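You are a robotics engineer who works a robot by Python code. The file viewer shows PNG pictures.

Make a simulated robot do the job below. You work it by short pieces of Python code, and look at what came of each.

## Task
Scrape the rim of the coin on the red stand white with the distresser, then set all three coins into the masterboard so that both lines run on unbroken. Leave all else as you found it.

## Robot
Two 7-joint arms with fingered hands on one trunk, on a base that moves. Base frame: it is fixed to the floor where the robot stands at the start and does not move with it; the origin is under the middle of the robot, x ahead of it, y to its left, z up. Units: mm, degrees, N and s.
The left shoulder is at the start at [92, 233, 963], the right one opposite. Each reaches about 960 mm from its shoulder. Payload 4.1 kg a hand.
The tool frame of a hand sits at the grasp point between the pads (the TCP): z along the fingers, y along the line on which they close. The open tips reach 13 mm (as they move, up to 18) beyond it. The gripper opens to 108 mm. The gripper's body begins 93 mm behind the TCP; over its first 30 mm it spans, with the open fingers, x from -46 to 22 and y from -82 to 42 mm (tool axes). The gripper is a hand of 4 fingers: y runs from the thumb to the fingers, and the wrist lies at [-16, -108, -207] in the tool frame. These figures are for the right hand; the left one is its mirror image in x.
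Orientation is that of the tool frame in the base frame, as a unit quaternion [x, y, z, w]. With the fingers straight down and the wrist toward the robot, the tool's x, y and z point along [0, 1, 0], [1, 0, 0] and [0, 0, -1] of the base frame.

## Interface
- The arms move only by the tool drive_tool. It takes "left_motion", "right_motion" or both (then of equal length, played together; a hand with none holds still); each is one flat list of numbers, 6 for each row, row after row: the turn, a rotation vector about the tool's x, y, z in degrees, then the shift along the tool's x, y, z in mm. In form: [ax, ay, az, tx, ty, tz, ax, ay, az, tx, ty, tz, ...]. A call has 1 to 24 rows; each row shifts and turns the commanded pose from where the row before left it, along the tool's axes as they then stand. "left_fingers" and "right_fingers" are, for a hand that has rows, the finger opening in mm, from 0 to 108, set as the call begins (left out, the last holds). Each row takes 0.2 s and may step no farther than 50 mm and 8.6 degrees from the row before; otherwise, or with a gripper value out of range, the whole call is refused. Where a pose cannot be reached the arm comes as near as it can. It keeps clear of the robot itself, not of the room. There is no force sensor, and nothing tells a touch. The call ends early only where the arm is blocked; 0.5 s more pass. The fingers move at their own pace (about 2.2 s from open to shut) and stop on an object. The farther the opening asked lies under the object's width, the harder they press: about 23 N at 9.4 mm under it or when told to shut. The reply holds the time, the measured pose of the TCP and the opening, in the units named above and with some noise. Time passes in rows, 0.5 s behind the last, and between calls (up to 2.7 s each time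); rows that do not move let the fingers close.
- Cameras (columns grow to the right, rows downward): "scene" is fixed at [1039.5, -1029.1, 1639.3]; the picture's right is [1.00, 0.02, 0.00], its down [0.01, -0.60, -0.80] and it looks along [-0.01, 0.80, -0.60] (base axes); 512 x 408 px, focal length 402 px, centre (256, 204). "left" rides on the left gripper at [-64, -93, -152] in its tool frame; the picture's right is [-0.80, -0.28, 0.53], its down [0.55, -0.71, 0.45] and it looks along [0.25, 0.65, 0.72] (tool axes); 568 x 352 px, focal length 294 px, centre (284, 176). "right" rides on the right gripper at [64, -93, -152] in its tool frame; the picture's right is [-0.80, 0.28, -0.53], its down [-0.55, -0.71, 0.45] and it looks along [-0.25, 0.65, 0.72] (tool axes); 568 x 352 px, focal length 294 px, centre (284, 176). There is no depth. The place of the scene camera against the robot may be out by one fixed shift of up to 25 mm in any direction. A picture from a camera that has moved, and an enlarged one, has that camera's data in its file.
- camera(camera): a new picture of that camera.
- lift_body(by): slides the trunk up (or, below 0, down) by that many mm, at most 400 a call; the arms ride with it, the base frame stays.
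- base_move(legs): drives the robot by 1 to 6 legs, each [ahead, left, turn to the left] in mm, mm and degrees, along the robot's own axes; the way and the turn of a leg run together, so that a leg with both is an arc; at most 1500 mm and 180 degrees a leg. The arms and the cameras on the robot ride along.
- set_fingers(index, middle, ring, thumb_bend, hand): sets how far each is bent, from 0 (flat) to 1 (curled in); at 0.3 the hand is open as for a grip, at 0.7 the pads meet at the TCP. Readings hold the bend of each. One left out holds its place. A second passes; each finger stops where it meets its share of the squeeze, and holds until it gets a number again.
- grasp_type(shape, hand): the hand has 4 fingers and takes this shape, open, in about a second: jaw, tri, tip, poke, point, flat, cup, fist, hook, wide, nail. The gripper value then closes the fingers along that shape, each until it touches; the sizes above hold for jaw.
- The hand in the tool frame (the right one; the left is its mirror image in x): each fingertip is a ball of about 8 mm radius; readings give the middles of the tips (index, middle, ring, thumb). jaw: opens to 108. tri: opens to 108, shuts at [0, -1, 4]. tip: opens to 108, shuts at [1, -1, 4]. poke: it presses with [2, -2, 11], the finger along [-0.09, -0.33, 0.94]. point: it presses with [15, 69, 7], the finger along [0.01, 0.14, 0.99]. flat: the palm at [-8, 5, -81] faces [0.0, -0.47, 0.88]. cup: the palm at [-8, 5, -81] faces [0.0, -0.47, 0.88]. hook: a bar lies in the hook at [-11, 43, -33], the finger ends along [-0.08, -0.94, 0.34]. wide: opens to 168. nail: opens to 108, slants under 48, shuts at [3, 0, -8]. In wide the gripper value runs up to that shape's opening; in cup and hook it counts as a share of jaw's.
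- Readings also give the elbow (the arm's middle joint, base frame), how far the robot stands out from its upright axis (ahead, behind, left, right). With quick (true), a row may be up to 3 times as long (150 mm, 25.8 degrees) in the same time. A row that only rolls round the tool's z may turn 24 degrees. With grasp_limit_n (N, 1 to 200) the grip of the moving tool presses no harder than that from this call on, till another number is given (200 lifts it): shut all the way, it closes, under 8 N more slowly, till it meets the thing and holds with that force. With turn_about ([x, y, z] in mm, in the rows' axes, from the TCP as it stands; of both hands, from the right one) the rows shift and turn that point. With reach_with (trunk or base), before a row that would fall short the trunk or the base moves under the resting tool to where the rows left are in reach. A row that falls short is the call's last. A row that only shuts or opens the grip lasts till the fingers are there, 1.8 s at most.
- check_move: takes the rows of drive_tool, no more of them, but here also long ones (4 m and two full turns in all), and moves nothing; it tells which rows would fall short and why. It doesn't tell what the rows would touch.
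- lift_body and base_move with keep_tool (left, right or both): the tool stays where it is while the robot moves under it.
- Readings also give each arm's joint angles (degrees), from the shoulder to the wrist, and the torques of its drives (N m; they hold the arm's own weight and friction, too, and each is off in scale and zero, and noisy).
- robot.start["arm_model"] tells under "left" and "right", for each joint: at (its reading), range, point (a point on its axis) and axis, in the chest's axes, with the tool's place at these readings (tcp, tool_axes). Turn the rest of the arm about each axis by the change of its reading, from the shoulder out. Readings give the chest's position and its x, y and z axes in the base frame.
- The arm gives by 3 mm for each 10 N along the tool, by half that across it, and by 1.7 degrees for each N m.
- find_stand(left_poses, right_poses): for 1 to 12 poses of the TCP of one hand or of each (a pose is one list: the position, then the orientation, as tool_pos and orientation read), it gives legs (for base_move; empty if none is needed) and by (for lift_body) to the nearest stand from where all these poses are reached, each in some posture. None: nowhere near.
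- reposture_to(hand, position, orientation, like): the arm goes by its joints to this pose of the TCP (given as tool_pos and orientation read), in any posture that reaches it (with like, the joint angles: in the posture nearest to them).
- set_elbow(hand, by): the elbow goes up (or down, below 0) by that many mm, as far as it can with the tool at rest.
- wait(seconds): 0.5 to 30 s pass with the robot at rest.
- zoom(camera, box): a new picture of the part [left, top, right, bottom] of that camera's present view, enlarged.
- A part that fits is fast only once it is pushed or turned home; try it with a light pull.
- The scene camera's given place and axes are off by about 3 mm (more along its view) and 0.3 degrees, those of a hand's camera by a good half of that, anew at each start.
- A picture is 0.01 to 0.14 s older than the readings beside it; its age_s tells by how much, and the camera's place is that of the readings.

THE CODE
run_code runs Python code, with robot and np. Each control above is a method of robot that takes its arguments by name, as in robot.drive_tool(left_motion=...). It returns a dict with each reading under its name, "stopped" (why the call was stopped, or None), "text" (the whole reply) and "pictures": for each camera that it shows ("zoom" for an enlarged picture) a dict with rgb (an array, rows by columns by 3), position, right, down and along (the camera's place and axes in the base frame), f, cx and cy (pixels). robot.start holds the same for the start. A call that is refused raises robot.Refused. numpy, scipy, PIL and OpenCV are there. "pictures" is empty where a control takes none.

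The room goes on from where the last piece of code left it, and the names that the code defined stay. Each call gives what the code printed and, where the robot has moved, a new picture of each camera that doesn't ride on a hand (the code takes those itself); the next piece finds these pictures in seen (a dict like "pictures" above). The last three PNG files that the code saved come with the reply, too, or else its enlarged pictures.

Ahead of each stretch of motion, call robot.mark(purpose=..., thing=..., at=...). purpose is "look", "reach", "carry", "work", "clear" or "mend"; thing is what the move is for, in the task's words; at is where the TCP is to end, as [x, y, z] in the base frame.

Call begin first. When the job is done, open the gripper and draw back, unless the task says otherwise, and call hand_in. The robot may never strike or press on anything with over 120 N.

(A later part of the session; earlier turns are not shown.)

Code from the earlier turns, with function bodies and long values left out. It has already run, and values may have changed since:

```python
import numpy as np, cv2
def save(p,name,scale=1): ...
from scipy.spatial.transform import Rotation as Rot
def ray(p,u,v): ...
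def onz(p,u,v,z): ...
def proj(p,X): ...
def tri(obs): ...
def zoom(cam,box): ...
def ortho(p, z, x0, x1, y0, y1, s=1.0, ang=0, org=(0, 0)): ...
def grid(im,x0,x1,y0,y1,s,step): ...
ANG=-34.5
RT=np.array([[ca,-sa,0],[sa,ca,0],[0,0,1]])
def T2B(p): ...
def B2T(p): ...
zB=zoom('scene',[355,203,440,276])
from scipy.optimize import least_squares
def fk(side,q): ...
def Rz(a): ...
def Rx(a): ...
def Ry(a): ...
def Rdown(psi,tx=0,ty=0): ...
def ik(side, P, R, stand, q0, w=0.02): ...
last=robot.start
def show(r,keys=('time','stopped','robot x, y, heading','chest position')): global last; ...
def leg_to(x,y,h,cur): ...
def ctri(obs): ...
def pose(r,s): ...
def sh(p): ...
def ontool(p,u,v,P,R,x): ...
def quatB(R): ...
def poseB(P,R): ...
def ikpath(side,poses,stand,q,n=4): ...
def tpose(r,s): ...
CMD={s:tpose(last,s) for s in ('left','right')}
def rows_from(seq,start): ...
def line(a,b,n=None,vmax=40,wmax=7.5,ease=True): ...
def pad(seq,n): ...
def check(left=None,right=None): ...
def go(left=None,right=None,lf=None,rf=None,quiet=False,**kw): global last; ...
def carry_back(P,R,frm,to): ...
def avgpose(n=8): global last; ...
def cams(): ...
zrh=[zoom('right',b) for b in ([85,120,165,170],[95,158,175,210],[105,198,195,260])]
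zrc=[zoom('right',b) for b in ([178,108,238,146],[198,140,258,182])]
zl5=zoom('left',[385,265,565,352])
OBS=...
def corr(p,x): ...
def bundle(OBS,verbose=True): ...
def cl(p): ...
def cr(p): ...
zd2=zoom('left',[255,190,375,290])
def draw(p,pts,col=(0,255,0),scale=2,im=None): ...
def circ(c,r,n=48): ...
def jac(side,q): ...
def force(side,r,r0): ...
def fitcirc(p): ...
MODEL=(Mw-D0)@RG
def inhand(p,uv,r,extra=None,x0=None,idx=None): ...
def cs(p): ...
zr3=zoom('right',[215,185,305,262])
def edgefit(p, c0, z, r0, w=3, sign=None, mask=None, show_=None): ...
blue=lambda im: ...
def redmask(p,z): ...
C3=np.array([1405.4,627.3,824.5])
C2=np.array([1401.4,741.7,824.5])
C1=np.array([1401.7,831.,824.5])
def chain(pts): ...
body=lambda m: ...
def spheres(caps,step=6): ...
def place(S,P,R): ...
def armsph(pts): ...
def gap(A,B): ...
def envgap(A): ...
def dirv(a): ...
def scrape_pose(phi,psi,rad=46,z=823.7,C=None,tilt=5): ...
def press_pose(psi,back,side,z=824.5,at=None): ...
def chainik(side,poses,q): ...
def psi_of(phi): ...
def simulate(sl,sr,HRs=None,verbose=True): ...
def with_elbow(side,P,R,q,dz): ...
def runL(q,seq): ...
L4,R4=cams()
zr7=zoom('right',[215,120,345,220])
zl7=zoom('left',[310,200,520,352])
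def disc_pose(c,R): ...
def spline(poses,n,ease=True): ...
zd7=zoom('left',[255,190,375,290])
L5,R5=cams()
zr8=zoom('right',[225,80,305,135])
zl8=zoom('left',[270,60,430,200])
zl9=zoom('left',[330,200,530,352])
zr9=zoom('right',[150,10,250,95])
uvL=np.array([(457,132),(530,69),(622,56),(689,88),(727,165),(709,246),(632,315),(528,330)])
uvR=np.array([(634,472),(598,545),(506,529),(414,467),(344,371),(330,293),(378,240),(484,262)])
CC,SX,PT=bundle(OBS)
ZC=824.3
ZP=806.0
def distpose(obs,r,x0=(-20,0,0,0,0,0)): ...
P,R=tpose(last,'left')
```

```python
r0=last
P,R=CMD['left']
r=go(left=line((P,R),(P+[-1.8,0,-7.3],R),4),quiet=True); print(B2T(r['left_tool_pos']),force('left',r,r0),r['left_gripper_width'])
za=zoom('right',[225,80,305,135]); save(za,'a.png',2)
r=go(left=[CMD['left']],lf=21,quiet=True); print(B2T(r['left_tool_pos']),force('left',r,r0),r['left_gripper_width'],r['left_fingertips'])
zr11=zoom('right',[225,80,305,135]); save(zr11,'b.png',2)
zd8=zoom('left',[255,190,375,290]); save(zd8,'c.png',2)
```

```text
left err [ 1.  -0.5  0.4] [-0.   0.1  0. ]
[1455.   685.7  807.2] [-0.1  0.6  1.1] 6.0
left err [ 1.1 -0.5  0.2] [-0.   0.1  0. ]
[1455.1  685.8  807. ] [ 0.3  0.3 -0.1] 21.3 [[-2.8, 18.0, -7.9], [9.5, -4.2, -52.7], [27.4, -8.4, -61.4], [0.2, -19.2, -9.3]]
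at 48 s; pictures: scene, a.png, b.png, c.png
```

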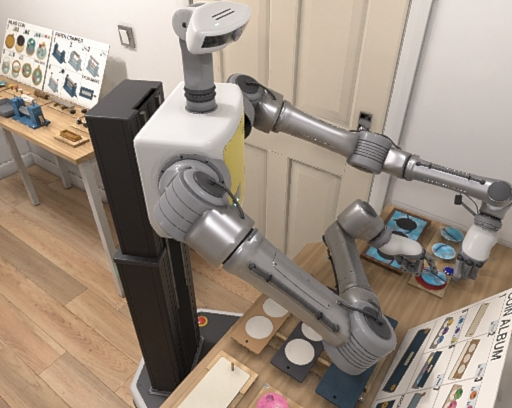

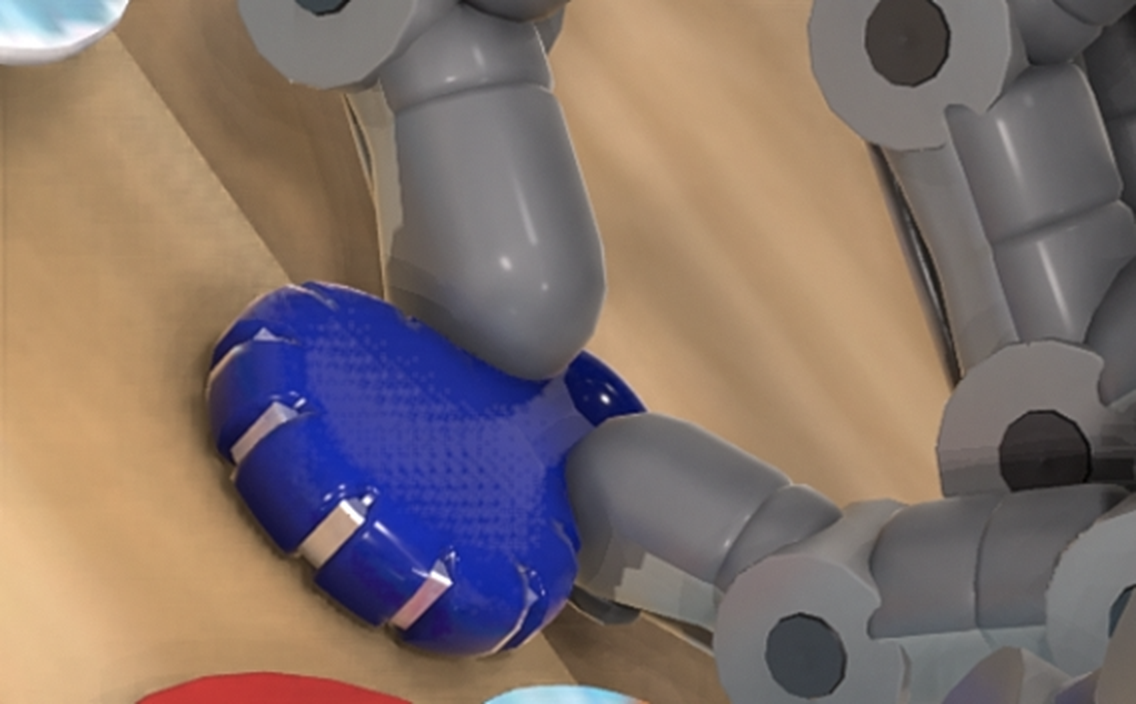

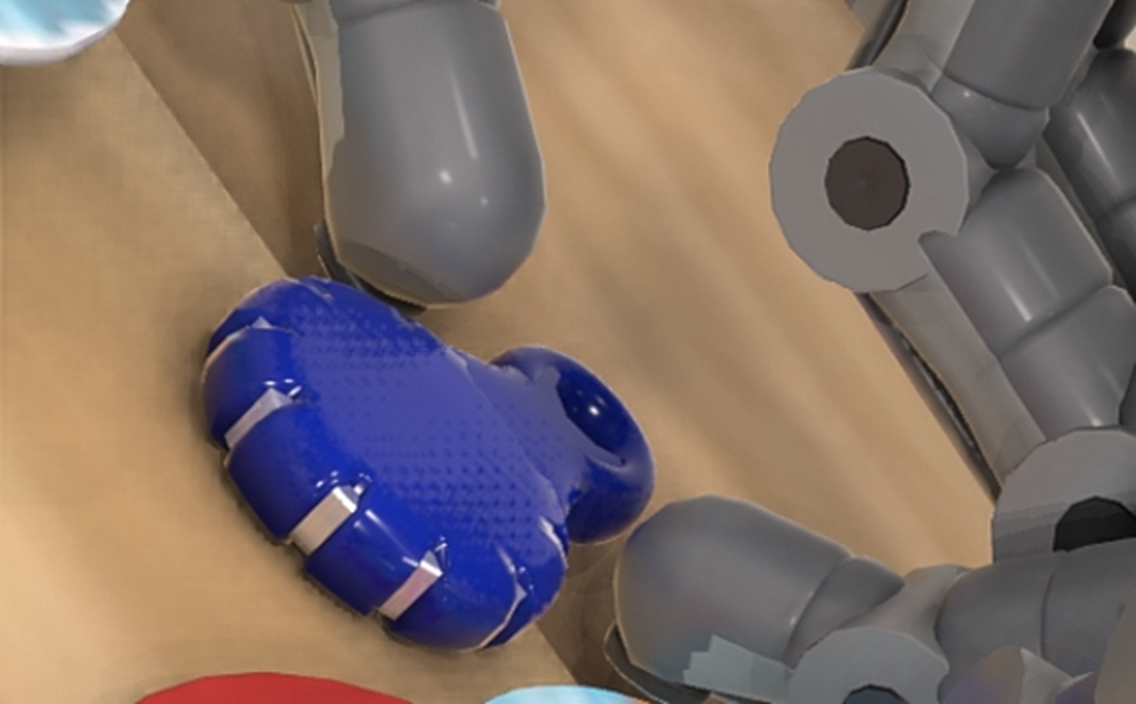

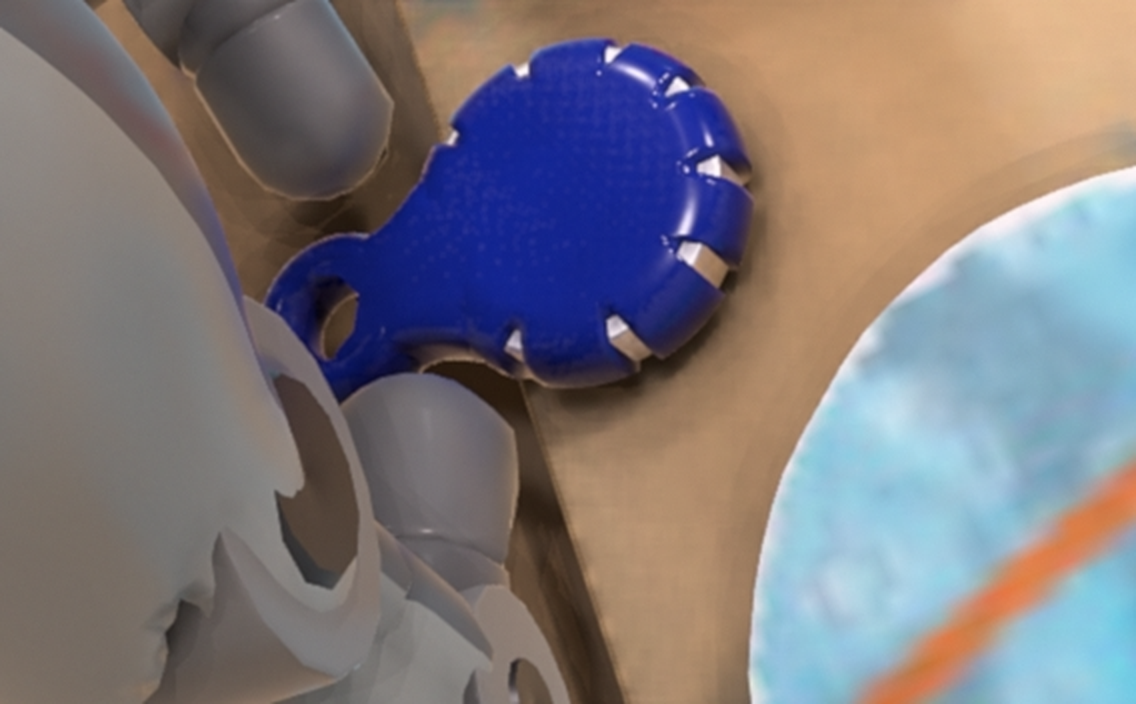

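```python
uvL=[(452,137),(521,70),(612,54),(677,85),(711,168),(693,253),(619,326),(514,343)]
x=distpose([(cl(zd8),range(8),uvL),(cr(zr11),[2,3,4,5],[(431,566),(345,494),(278,396),(261,324)])],last)
pts=np.array([B2T(onz(cl(zd8),u/2,v/2,813.8)) for u,v in uvL]); c,rr,res=fitcirc(pts); print(c,rr,np.degrees(np.arctan2(pts[:,1]-c[1],pts[:,0]-c[0])).mean(),np.degrees(np.arctan2(pts[:,1]-c[1],pts[:,0]-c[0])))
print('edge',B2T(onz(cl(zd8),530/2,400/2,ZP)),B2T(onz(cl(zd8),622/2,690/2,ZP)))
P,R=tpose(last,'left'); print([P+R@np.array(t) for t in last['left_fingertips']])
a=(1415,1475,655,715); s=12
save(grid(ortho(cl(zd8),813.8,*a,s,ang=ANG),*a,s,10),'c.png')
```

```text
in hand [-20.4  -1.5  -1.9   0.4   0.5   4.4] res 2.2 centre [1434.7  686.2  809.6]
[1434.5  686.6] 13.164038585807731 -0.5411531908739704 [ -53.4  -91.1 -129.8 -161.6  160.8  128.8   91.9   50.1]
edge [1445.9  698.   806. ] [1446.3  723.1  806. ]
[array([1453.5,  667.7,  815. ]), array([1466.3,  690.6,  859.3]), array([1484.3,  695.7,  867.3]), array([1454.6,  705. ,  816.3])]
at 48 s; pictures: c.png
```

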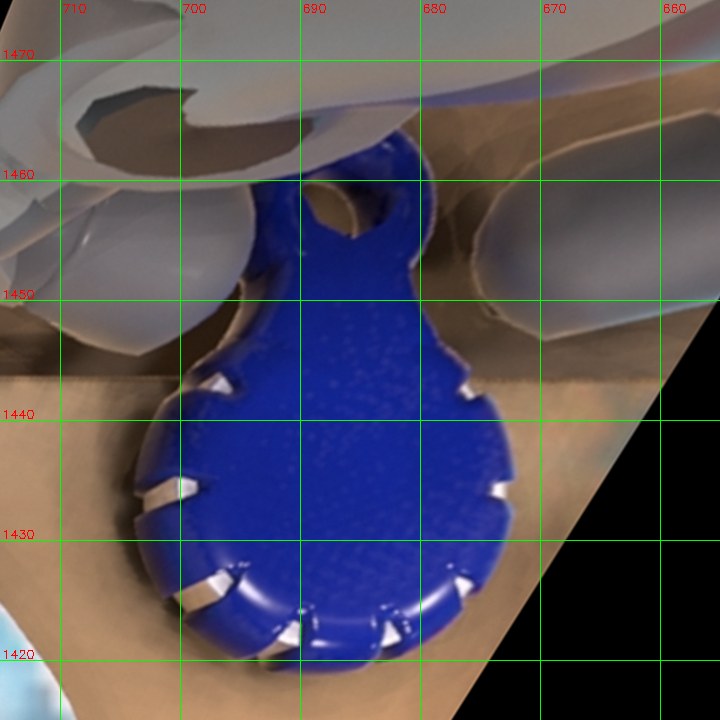

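```python
r0=last
P,R=CMD['left']
r=go(left=line((P,R),(P+[0.3,0,-4.5],R),3),quiet=True); print(B2T(r['left_tool_pos']),force('left',r,r0),r['left_fingertips'])
r=go(left=[CMD['left']],lf=0,grasp_limit_n=6,quiet=True); print(B2T(r['left_tool_pos']),force('left',r,r0),r['left_gripper_width'],r['left_fingertips'])
zr11=zoom('right',[225,80,305,135]); save(zr11,'b.png',2)
zd8=zoom('left',[255,190,375,290]); save(zd8,'c.png',2)
```

```text
left err [-0.2  0.3  1.7] [-0.   0.1  0. ]
[1454.1  686.5  804. ] [-0.1 -0.8  0.4] [[-1.8, 18.8, -7.5], [10.3, -3.8, -50.9], [27.2, -7.6, -59.2], [0.2, -19.2, -9.3]]
left err [-0.2  0.5  1.9] [-0.   0.1  0. ]
[1454.   686.8  804.2] [-0.3 -0.2  1.1] 8.4 [[-3.4, 11.9, -6.5], [9.4, -4.0, -52.8], [26.7, -7.6, -62.6], [-2.3, -12.3, -9.1]]
at 51 s; pictures: scene, b.png, c.png
```

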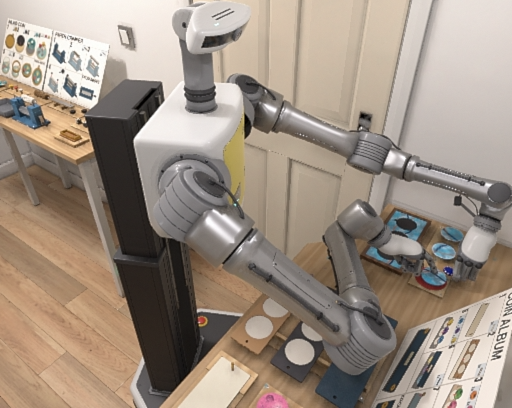

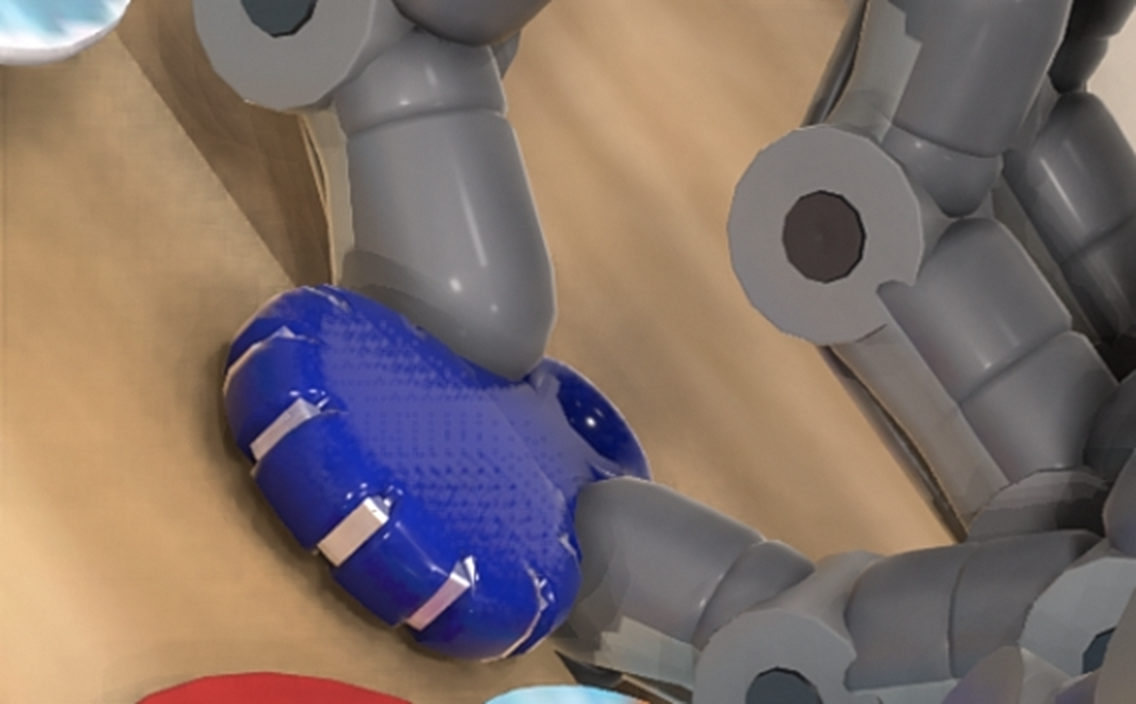

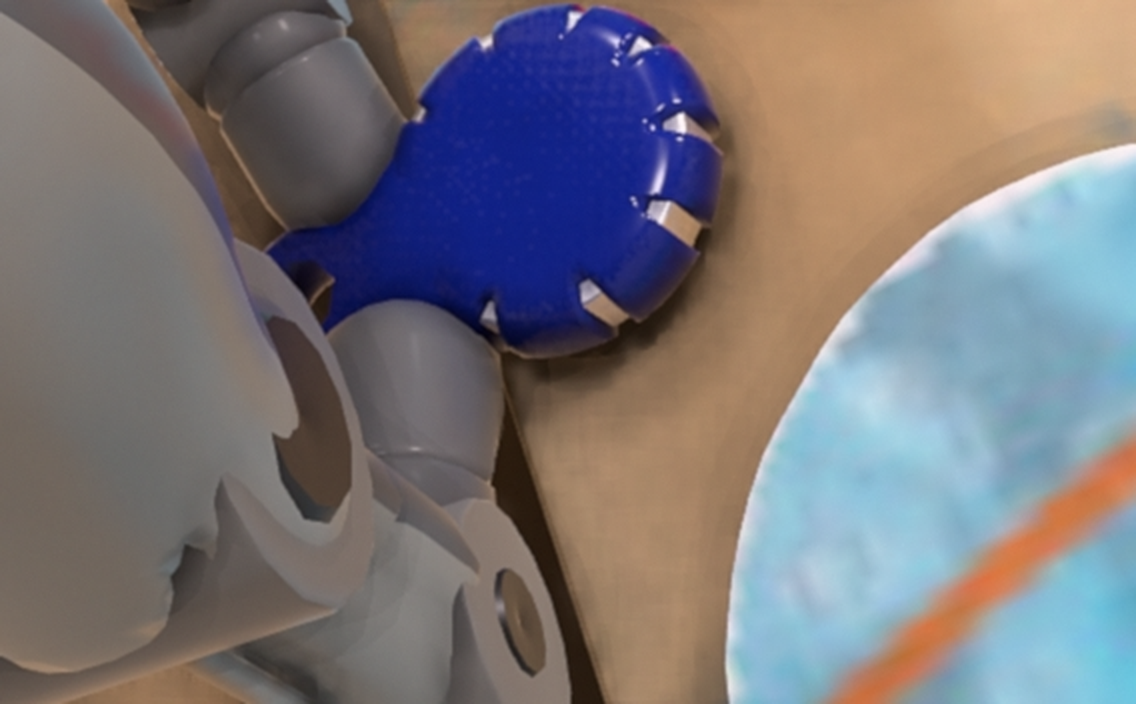

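```python
x=distpose([(cl(zd8),range(8),[(421,113),(486,42),(574,18),(639,44),(679,123),(660,210),(589,288),(489,315)]),(cr(zr11),[2,3,4,5],[(461,573),(376,507),(305,408),(286,331)])],last)
P,R=CMD['left']
robot.mark(purpose='carry',thing='distresser',at=list(T2B(P+[0,0,22])))
r=go(left=[(P,R),(P,R)]+[(P+np.array([du,0,z]),R) for du,z in ((0.5,4),(2,10),(4,16),(5,20))],lf=0,grasp_limit_n=16,quiet=True)
print(B2T(r['left_tool_pos']),r['left_gripper_width'],r['left_fingertips'])
zr12=zoom('right',[235,68,315,123]); save(zr12,'b.png',2)
zd9=zoom('left',[255,180,375,280]); save(zd9,'c.png',2)
```

```text
in hand [-18.5   0.7  -5.4   1.3  -0.9   1.6] res 2.5 centre [1435.8  685.1  810.2]
left err [-0.5 -0.7  0. ] [-0.   0.1  0. ]
[1458.7  685.6  822.3] 6.1 [[-2.7, 11.1, -7.4], [8.7, -1.5, -63.1], [27.3, -5.2, -71.0], [-2.0, -9.7, -9.4]]
at 52 s; pictures: scene, b.png, c.png
```

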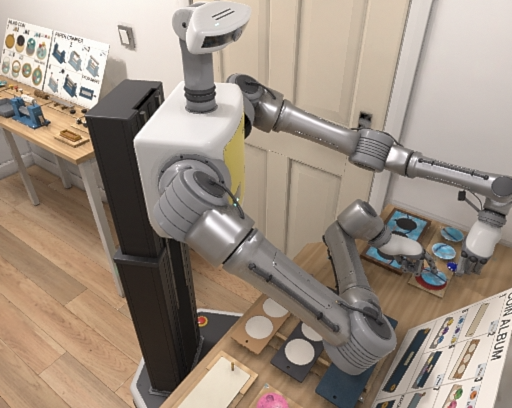

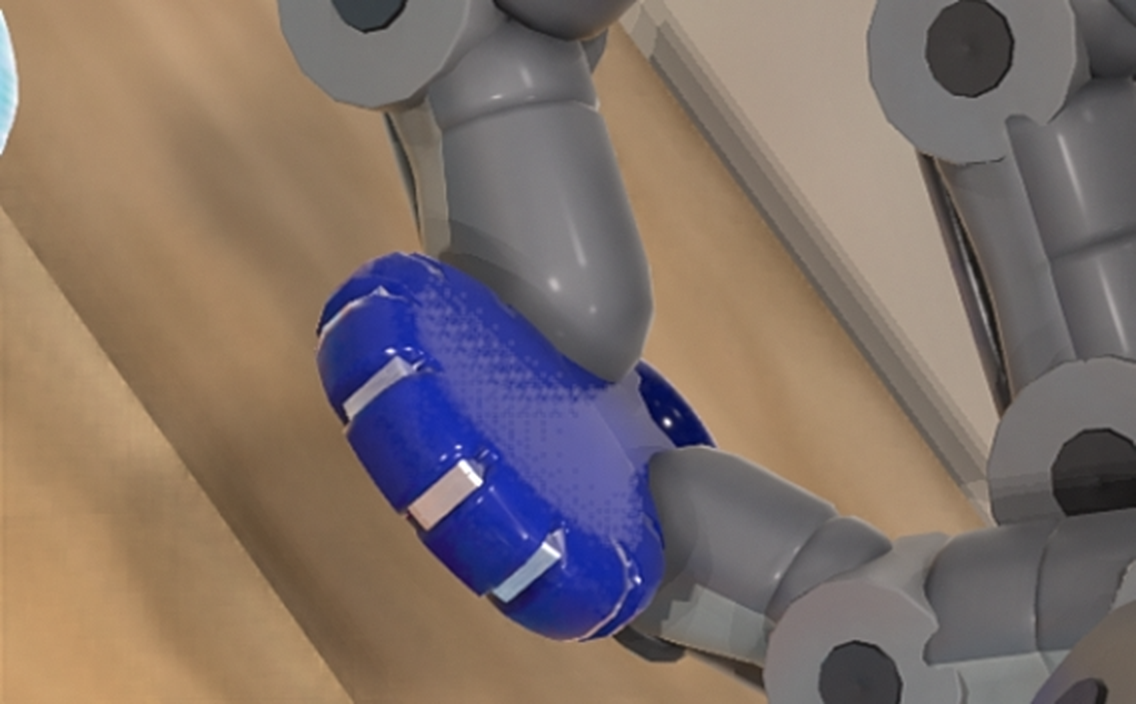

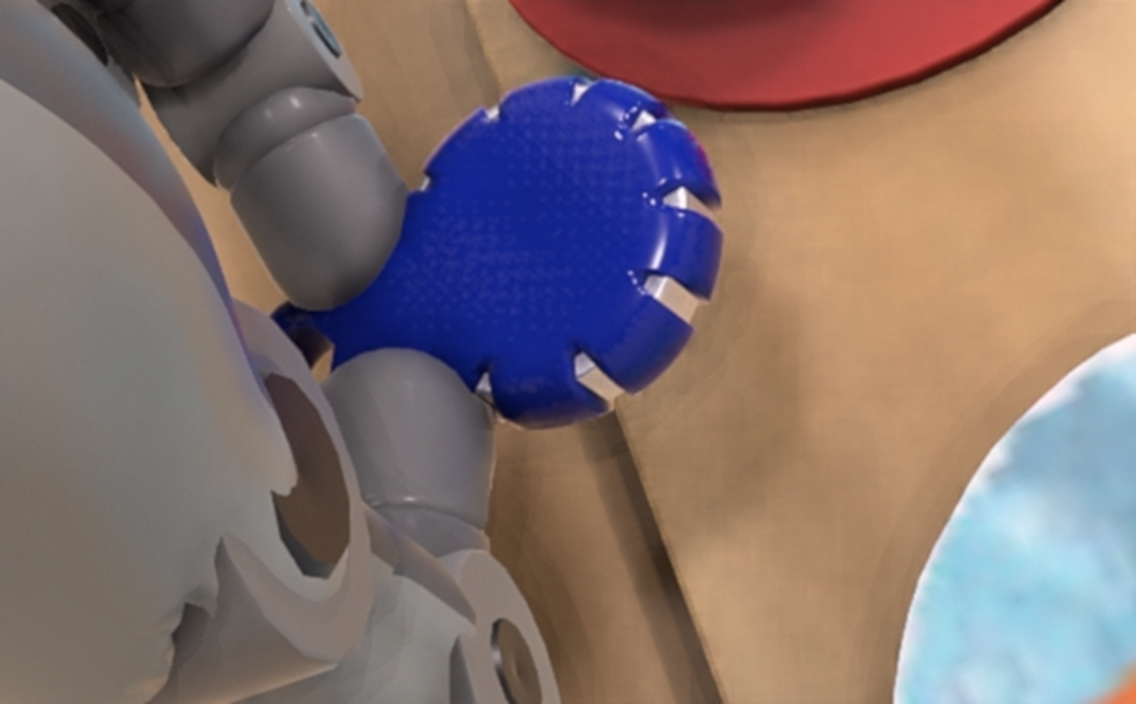

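```python
uvL=[(426,183),(492,113),(579,91),(641,120),(677,198),(656,285),(583,362),(485,383)]
x=distpose([(cl(zd9),range(8),uvL),(cr(zr12),[2,3,4,5],[(555,541),(469,470),(399,365),(382,290)])],last)
DISC=x[:3].copy(); DTILT=x[3:6].copy()
C3=np.array([1406.4,629.0,ZC]); POST=np.array([1402.2,633.2,ZC]); C2=np.array([1402.3,743.,ZC]); C1=np.array([1402.8,833.,ZC])
P,R=tpose(last,'right'); print('tip',P+R@np.array(last['right_fingertips'][0]),'cmd',CMD['right'][0]-P)
robot.mark(purpose='work',thing='coin on the red stand',at=list(T2B(P+[1,1,-6])))
r0=last
P,R=CMD['right']
r=go(right=line((P,R),(P+[1.0,0.8,-7.5],R),5),quiet=True)
P,R=tpose(last,'right'); print('tip',P+R@np.array(last['right_fingertips'][0]),last['right_fingertips'][0],force('right',r,r0))
zl10=zoom('left',[270,60,430,200]); save(zl10,'a.png',2)
```

```text
in hand [-19.9  -0.   -7.6   3.   -1.5   3.3] res 3.1 centre [1439.2  684.6  830.6]
tip [1402.3  630.7  836.3] cmd [ 0.1 -0.3  0. ]
right err [ 0.4 -0.8  1.5] [ 0.1 -0.   0. ]
tip [1404.9  631.9  830.5] [15.1, 68.8, 0.5] [-0.   1.3 -0.3]
at 54 s; pictures: scene, a.png
```

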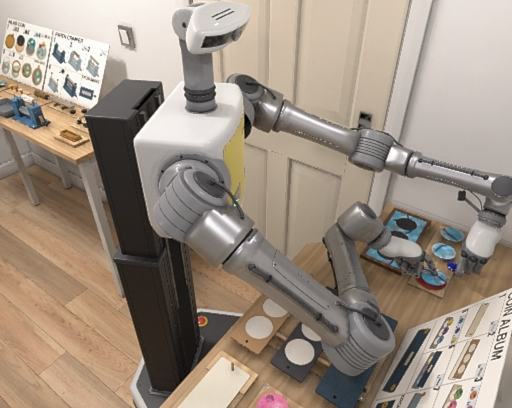

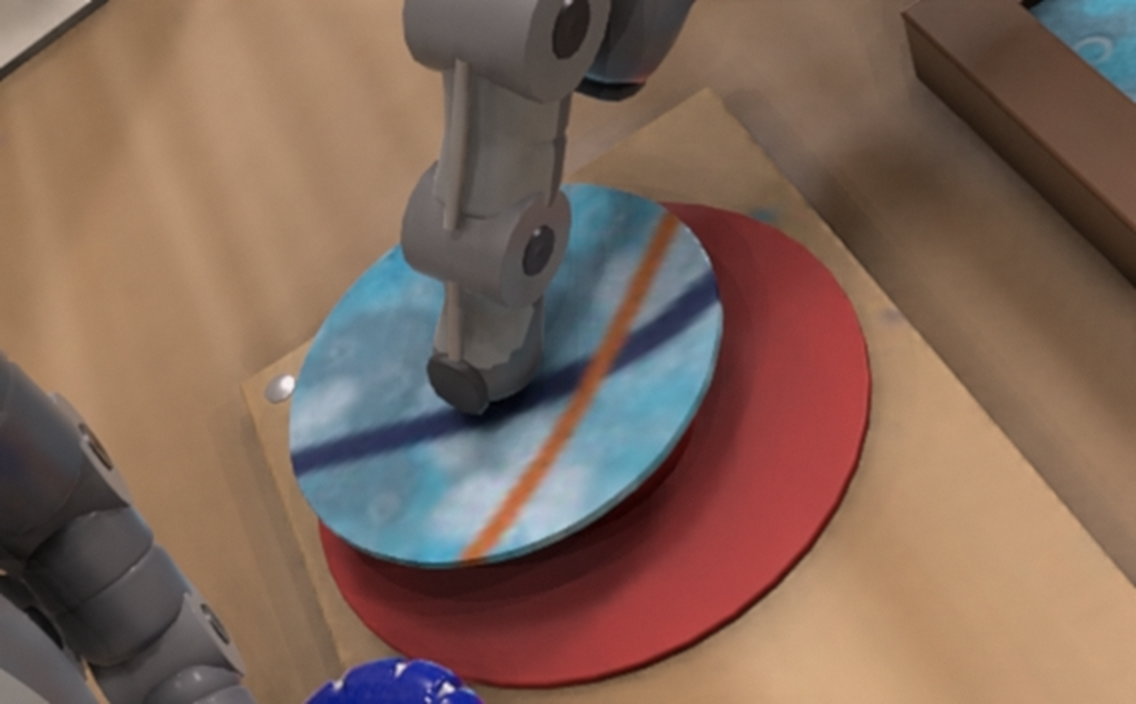

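```python
r1=last
P,R=CMD['right']
r=go(right=line((P,R),(P+[-1.3,-0.6,-4.5],R),3),quiet=True)
P,R=tpose(last,'right'); print('tip',P+R@np.array(last['right_fingertips'][0]),last['right_fingertips'],force('right',r,r1),r['right_joint torques'],r1['right_joint torques'])
zl11=zoom('left',[270,60,430,200]); save(zl11,'a.png',2)
m=lambda th:(th>170)&(th<215)|(th>260)&(th<350)
print(edgefit(cl(zl10),C3,ZC,31.7,3,blue,m),edgefit(cl(zl11),C3,ZC,31.7,3,blue,m))
print(B2T(onz(cl(zl10),597/2,369/2,ZC)))
```

```text
right err [-1.   1.   2.9] [ 0.4 -0.5 -0.2]
tip [1403.2  633.   829.7] [[14.6, 70.1, -0.8], [-10.6, -7.9, -60.9], [-27.0, -11.1, -67.9], [11.3, 34.0, -29.1]] [0.5 0.1 4.4] [14.73, 3.87, 8.66, 2.67, -0.55, 0.02, -0.01] [16.63, 3.91, 10.7, 3.22, -1.51, -0.12, -0.03]
(array([1405.4,  629.5,   31.6]), np.float64(0.09147250294694231), np.int64(45)) (array([1404.7,  630. ,   31.7]), np.float64(0.08063957798615462), np.int64(45))
[1393.5  640.7  824.3]
at 55 s; pictures: scene, a.png
```

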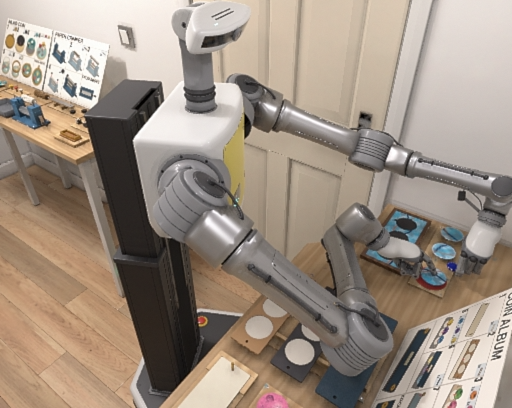

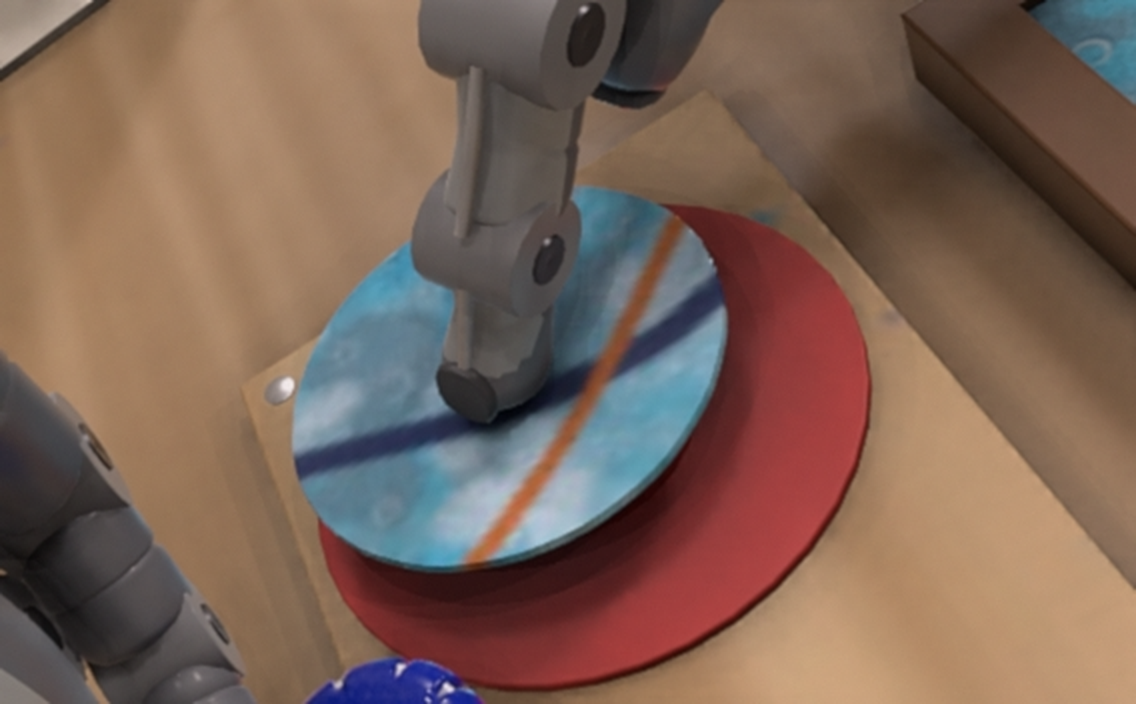

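```python
C3=np.array([1405.2,629.7,ZC])
def scrape_pose(phi,psi,rad=46.2,z=823.5,C=None):
    C=C3 if C is None else C
    R=Rdown(psi)@Rx(-2)@Ry(-1); c=C+rad*dirv(phi); c[2]=z
    return c-R@DISC,R
PHI0,PHI1=-80,138
def psi_of(phi): return np.interp(phi,[PHI0,0,60,PHI1],[-103,-72,-52,-20])
a0=scrape_pose(55,psi_of(55),rad=47.8)
robot.mark(purpose='work',thing='rim of the coin on the red stand',at=list(T2B(a0[0])))
P,R=CMD['right']; r1=last
mid=scrape_pose(56,-62,rad=56,z=825)
sl=spline([CMD['left'],mid,a0],9); sr=line((P,R),(P+[-0.8,-0.6,-3.5],R),4)
o=simulate(sl+[scrape_pose(p,psi_of(p)) for p in list(np.linspace(55,PHI1,6))+list(np.linspace(PHI1,PHI0,12))],sr)
r=go(sl,sr); print(force('right',r,r1),r['right_fingertips'][0],r['left_fingertips'])
zl12=zoom('left',[255,120,455,300]); save(zl12,'a.png',2)
zr13=zoom('right',[225,95,335,175]); save(zr13,'b.png',2)
```

```text
hands, Lwall, Lposter, Rwall, Rposter, eL, eR, Lelbow v,z, Relbow z, q6L, q6R
[[  43   59  194  208   82    0    0  726 1071  983  -90  -98]
 [  45   58  194  208   82    0    0  737 1059  982  -88  -98]
 [  48   57  194  208   82    0    0  747 1047  982  -86  -98]
 [  49   57  194  208   82    0    0  757 1034  982  -84  -98]
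 [  50   57  195  208   82    0    0  765 1022  982  -81  -98]
 [  50   59  195  208   82    0    0  770 1011  982  -79  -98]
 [  50   62  195  208   82    0    0  774 1001  982  -77  -98]
 [  49   67  194  208   82    0    0  777  993  982  -76  -98]
 [  47   71  193  208   82    0    0  778  987  982  -75  -98]
 [  46   72  191  208   82    0    0  778  987  982  -75  -98]
 [  41   71  201  208   82    0    0  787  971  982  -73  -98]
 [  36   67  208  208   82    0    0  792  954  982  -72  -98]
 [  30   68  212  208   82    0    0  791  938  982  -72  -98]
 [  22   74  212  208   82    0    0  785  921  982  -73  -98]
 [  14   85  209  208   82    0    0  774  905  982  -75  -98]
 [  14   85  209  208   82    0    0  774  905  982  -75  -98]
 [  24   75  212  208   82    0    0  784  922  982  -74  -98]
 [  32   72  211  208   82    0    0  787  940  982  -73  -98]
 [  39   72  205  208   82    0    0  783  958  982  -74  -98]
 [  45   71  194  208   82    0    0  773  977  982  -76  -98]
 [  49   78  180  208   82    0    0  760  993  982  -78  -98]
 [  49   90  162  208   82    0    0  745 1008  982  -80  -98]
 [  44   92  144  208   82    0    0  730 1020  982  -82  -98]
 [  39   89  125  208   82    0    0  715 1030  982  -86  -98]
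 [  33   81  110  208   82    0    0  705 1035  982  -89  -98]
 [  27   78   98  208   82    0    0  699 1036  982  -93  -98]
 [  19   78   94  208   82    0    0  698 1034  982  -97  -98]]
{'time': 58.1, 'stopped': None}
left T [1449.5  679.8  817.1] psi -53.5 z [  0.3  -3.9 -99.9] w 6.1 q [ 52.  24. -37.  75.  75. -73. -40.] elbow [1050.  785.  996.]
right T [1350.8  589.2  812.6] psi 27.6 z [ 29.6   0.7 -95.5] w 0.0 q [ 54.  24. -85. 110.   2. -99.  94.] elbow [1341.  216.  983.]
left err [ 0.8 -0.5  1.5] [-0.   0.2  0.1]
right err [0.8 2.5 5.9] [ 1.1 -1.1 -0.3]
[ 3.  -1.5  5.8] [14.7, 67.3, -0.3] [[-3.0, 11.0, -8.4], [8.7, -1.5, -63.1], [27.3, -5.2, -71.0], [-2.0, -9.7, -9.4]]
at 58 s; pictures: scene, a.png, b.png
```

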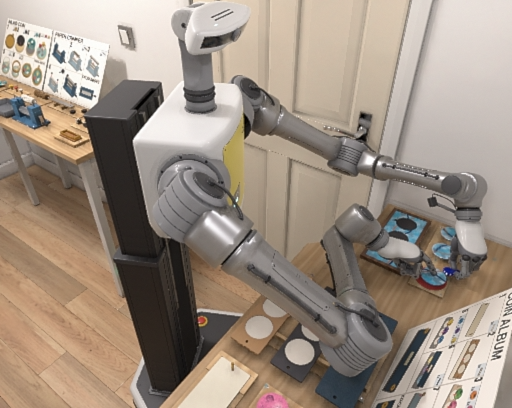

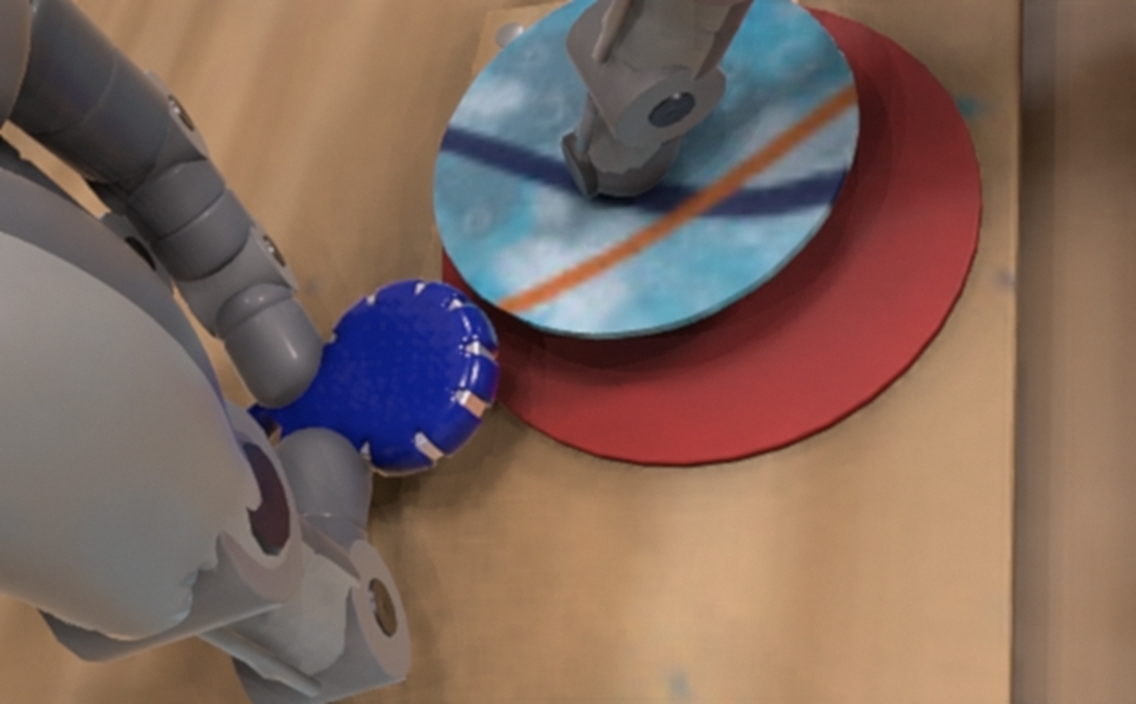

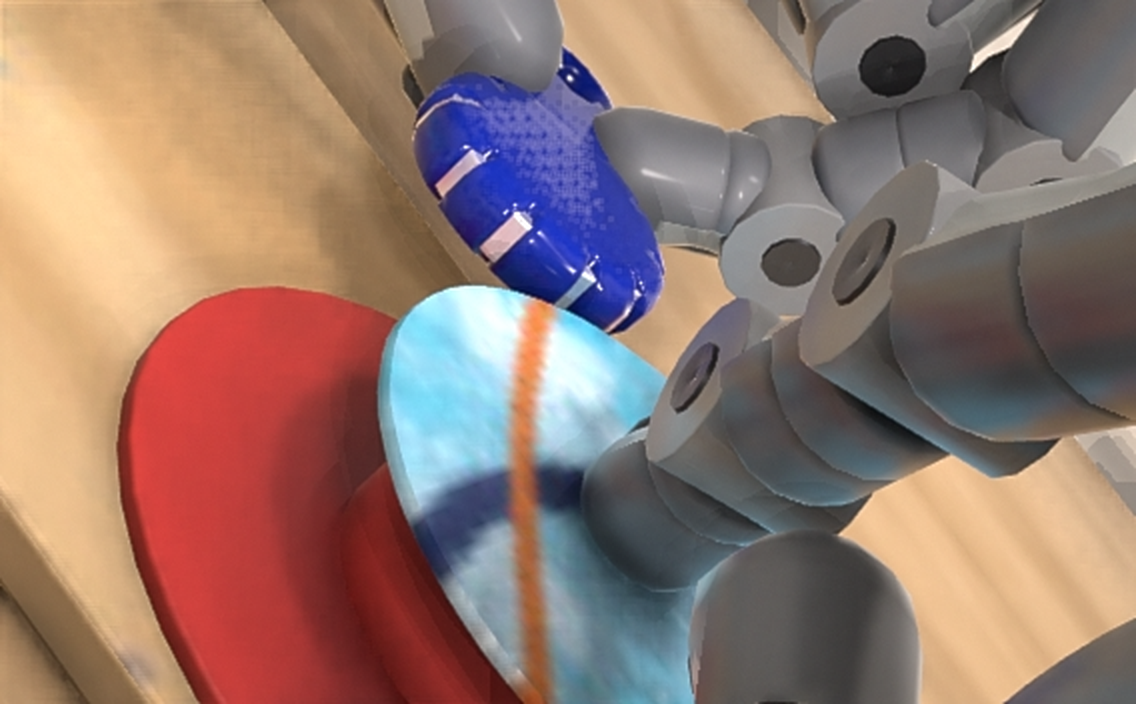

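```python
ZBOX=[255,180,375,280]
zd10=zoom('left',ZBOX); save(zd10,'a.png',2)
uvL=[(333,336),(372,298),(420,287),(455,304),(476,347),(465,396),(422,440),(366,451)]
x=distpose([(cl(zl12),range(8),uvL),(cr(zr13),[5,4,3,2],[(474,155),(521,218),(589,274),(637,293)])],last)
print(edgefit(cl(zl12),C3,ZC,31.7,3,blue,lambda th:(th>160)&(th<215)|(th>270)|(th<20)))
print('cross',B2T(tri([(cl(zl12),704/2,201/2),(cr(zr13),524/2,487/2)])[0]),tri([(cl(zl12),704/2,201/2),(cr(zr13),524/2,487/2)])[1])
print('orange end',B2T(tri([(cl(zl12),506/2,306/2),(cr(zr13),541/2,301/2)])[0]))
print('blade3 top',B2T(tri([(cl(zl12),455/2,304/2),(cr(zr13),589/2,274/2)])[0]),'blade4',B2T(tri([(cl(zl12),476/2,347/2),(cr(zr13),521/2,218/2)])[0]))
```

```text
in hand [-19.8  -0.8  -6.2   2.1  -2.3   4.2] res 3.2 centre [1433.1  668.9  823.7]
(array([1404.9,  630.2,   31.8]), np.float64(0.056944901135763004), np.int64(44))
cross [1391.8  641.2  825.3] [np.float64(0.2), np.float64(0.2)]
orange end [1418.1  658.   825.2]
blade3 top [1425.3  658.7  827.6] blade4 [1420.1  665.7  827.8]
at 58 s; pictures: a.png
```

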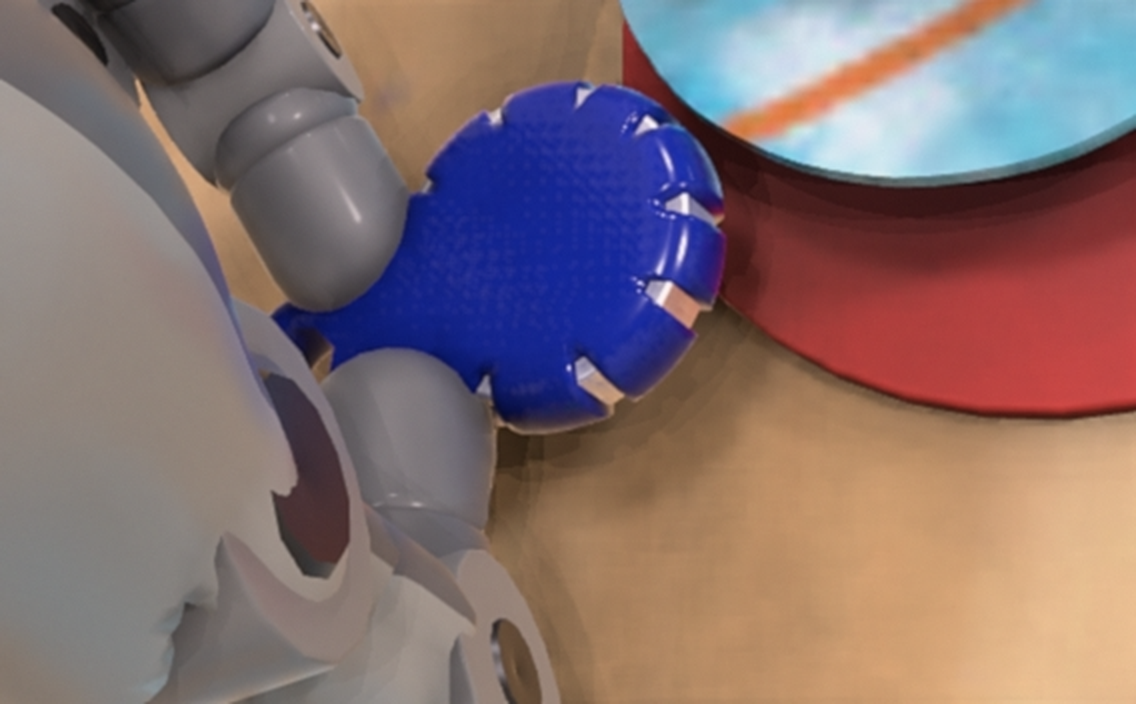

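```python
DISC=np.array([-19.85,-0.5,-6.6]); C3=np.array([1405.0,630.1,ZC])
CMD['left']=(CMD['left'][0]+np.array([0.5,-0.3,0.9]),CMD['left'][1])
ZS=823.8
r0=last
sl=[scrape_pose(55,psi_of(55),46.4,ZS),scrape_pose(56,psi_of(56),45.3,ZS)]+[scrape_pose(p,psi_of(p),45.2,ZS) for p in (60,66,72,78,84,90,94)]
r=go(left=sl); print(force('left',r,r0),r['left_fingertips'],r['left_gripper_width'])
zd11=zoom('left',ZBOX); save(zd11,'a.png',2)
zl13=zoom('left',[255,100,455,280]); save(zl13,'b.png',2)
zr14=zoom('right',[215,95,325,175]); save(zr14,'c.png',2)
```

```text
{'time': 60.4, 'stopped': None}
left T [1413.5  690.8  817.2] psi -37.9 z [  1.5  -3.6 -99.9] w 6.1 q [ 43.  28. -36.  91.  62. -70. -18.] elbow [998. 804. 960.]
right T [1350.7  589.4  813. ] psi 27.6 z [ 29.8   0.7 -95.5] w 0.0 q [ 54.  24. -85. 110.   2. -99.  94.] elbow [1340.  213.  983.]
left err [-1.1  0.6  0.3] [-0.   0.1  0.2]
[-0.9  1.3  1.7] [[-3.0, 11.0, -8.4], [8.7, -1.5, -63.1], [27.3, -5.2, -71.0], [-2.5, -10.9, -9.0]] 6.1
at 60 s; pictures: scene, a.png, b.png, c.png
```

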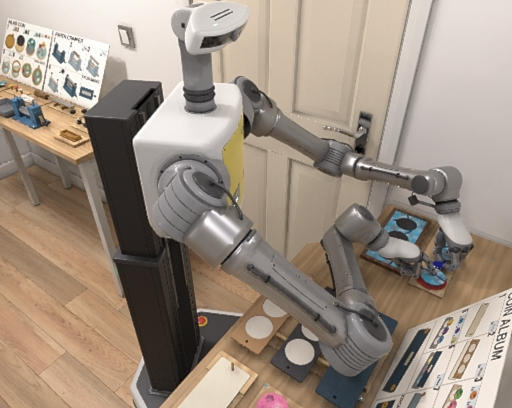

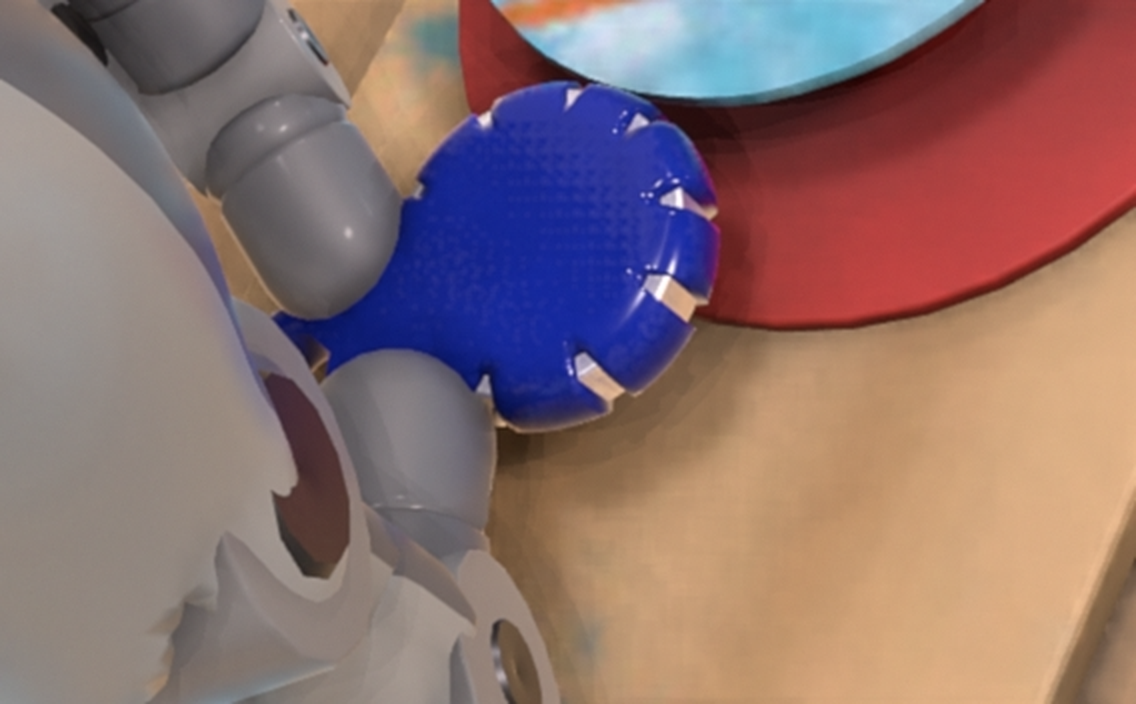

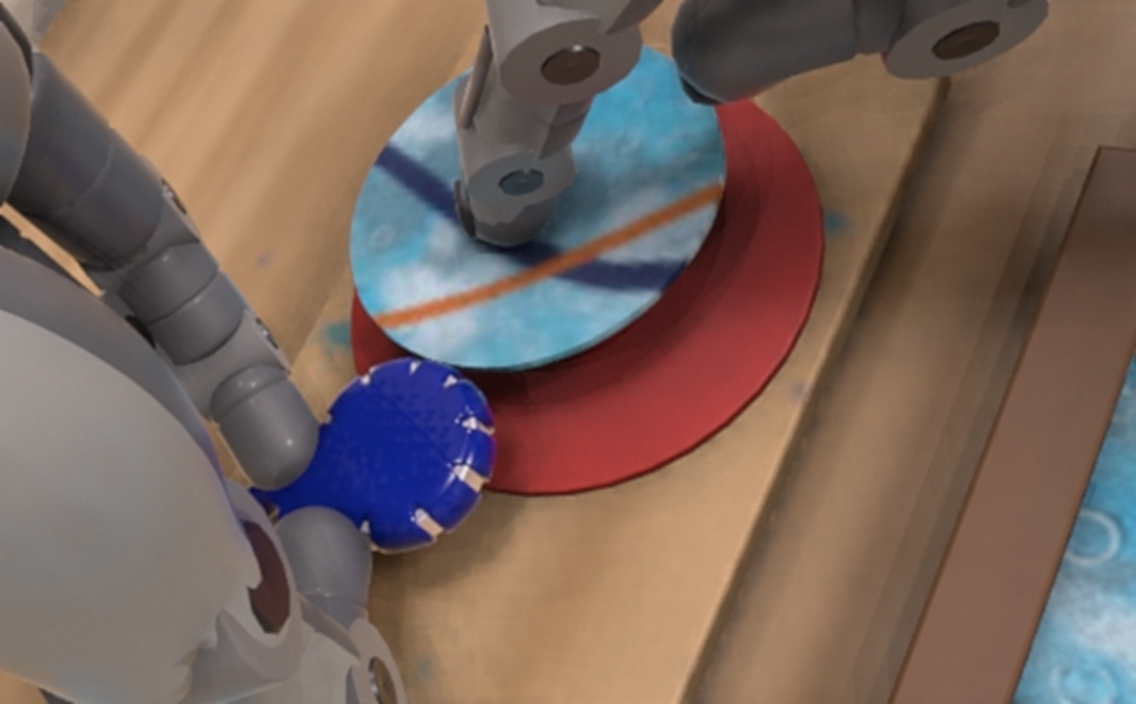

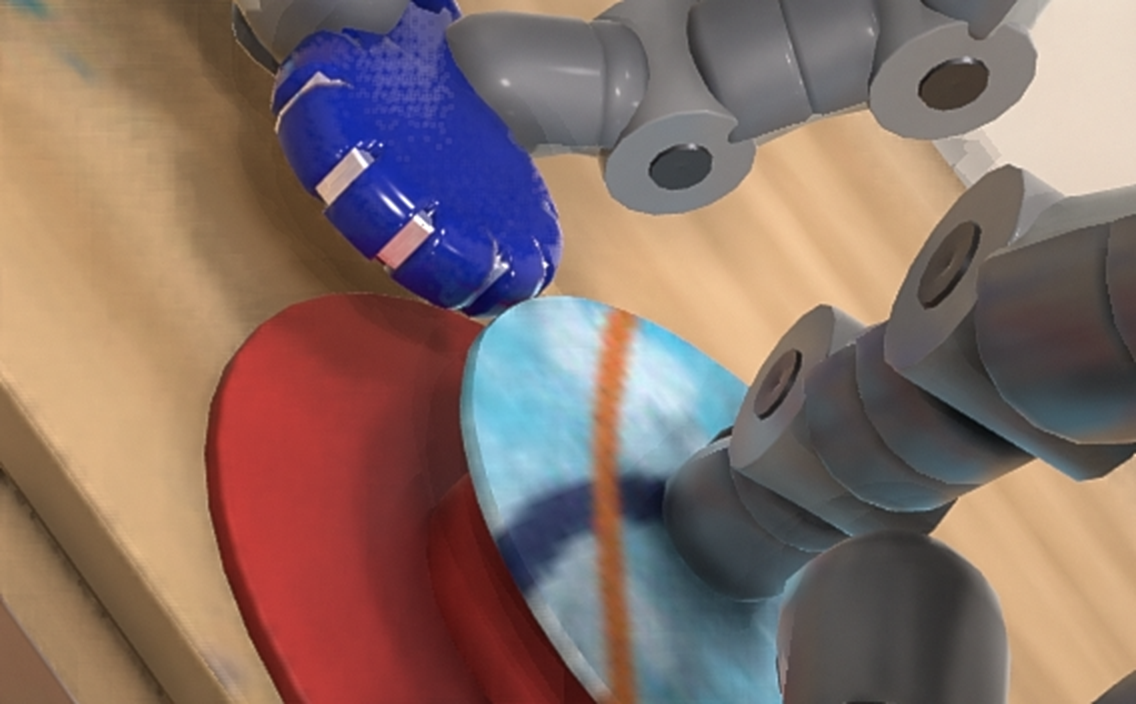

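```python
za=zoom('left',[295,165,365,205]); save(za,'a.png',2)
zs3=zoom('scene',[412,256,458,294]); save(zs3,'b.png',2)
zb=zoom('right',[250,118,300,150]); save(zb,'c.png',2)
print(edgefit(cl(zl13),C3,ZC,31.7,3,blue,lambda th:(th>160)&(th<215)|(th>300)|(th<50)))
```

```text
(array([1404.8,  628.7,   32.1]), np.float64(0.11207036458840847), np.int64(54))
at 60 s; pictures: a.png, b.png, c.png
```

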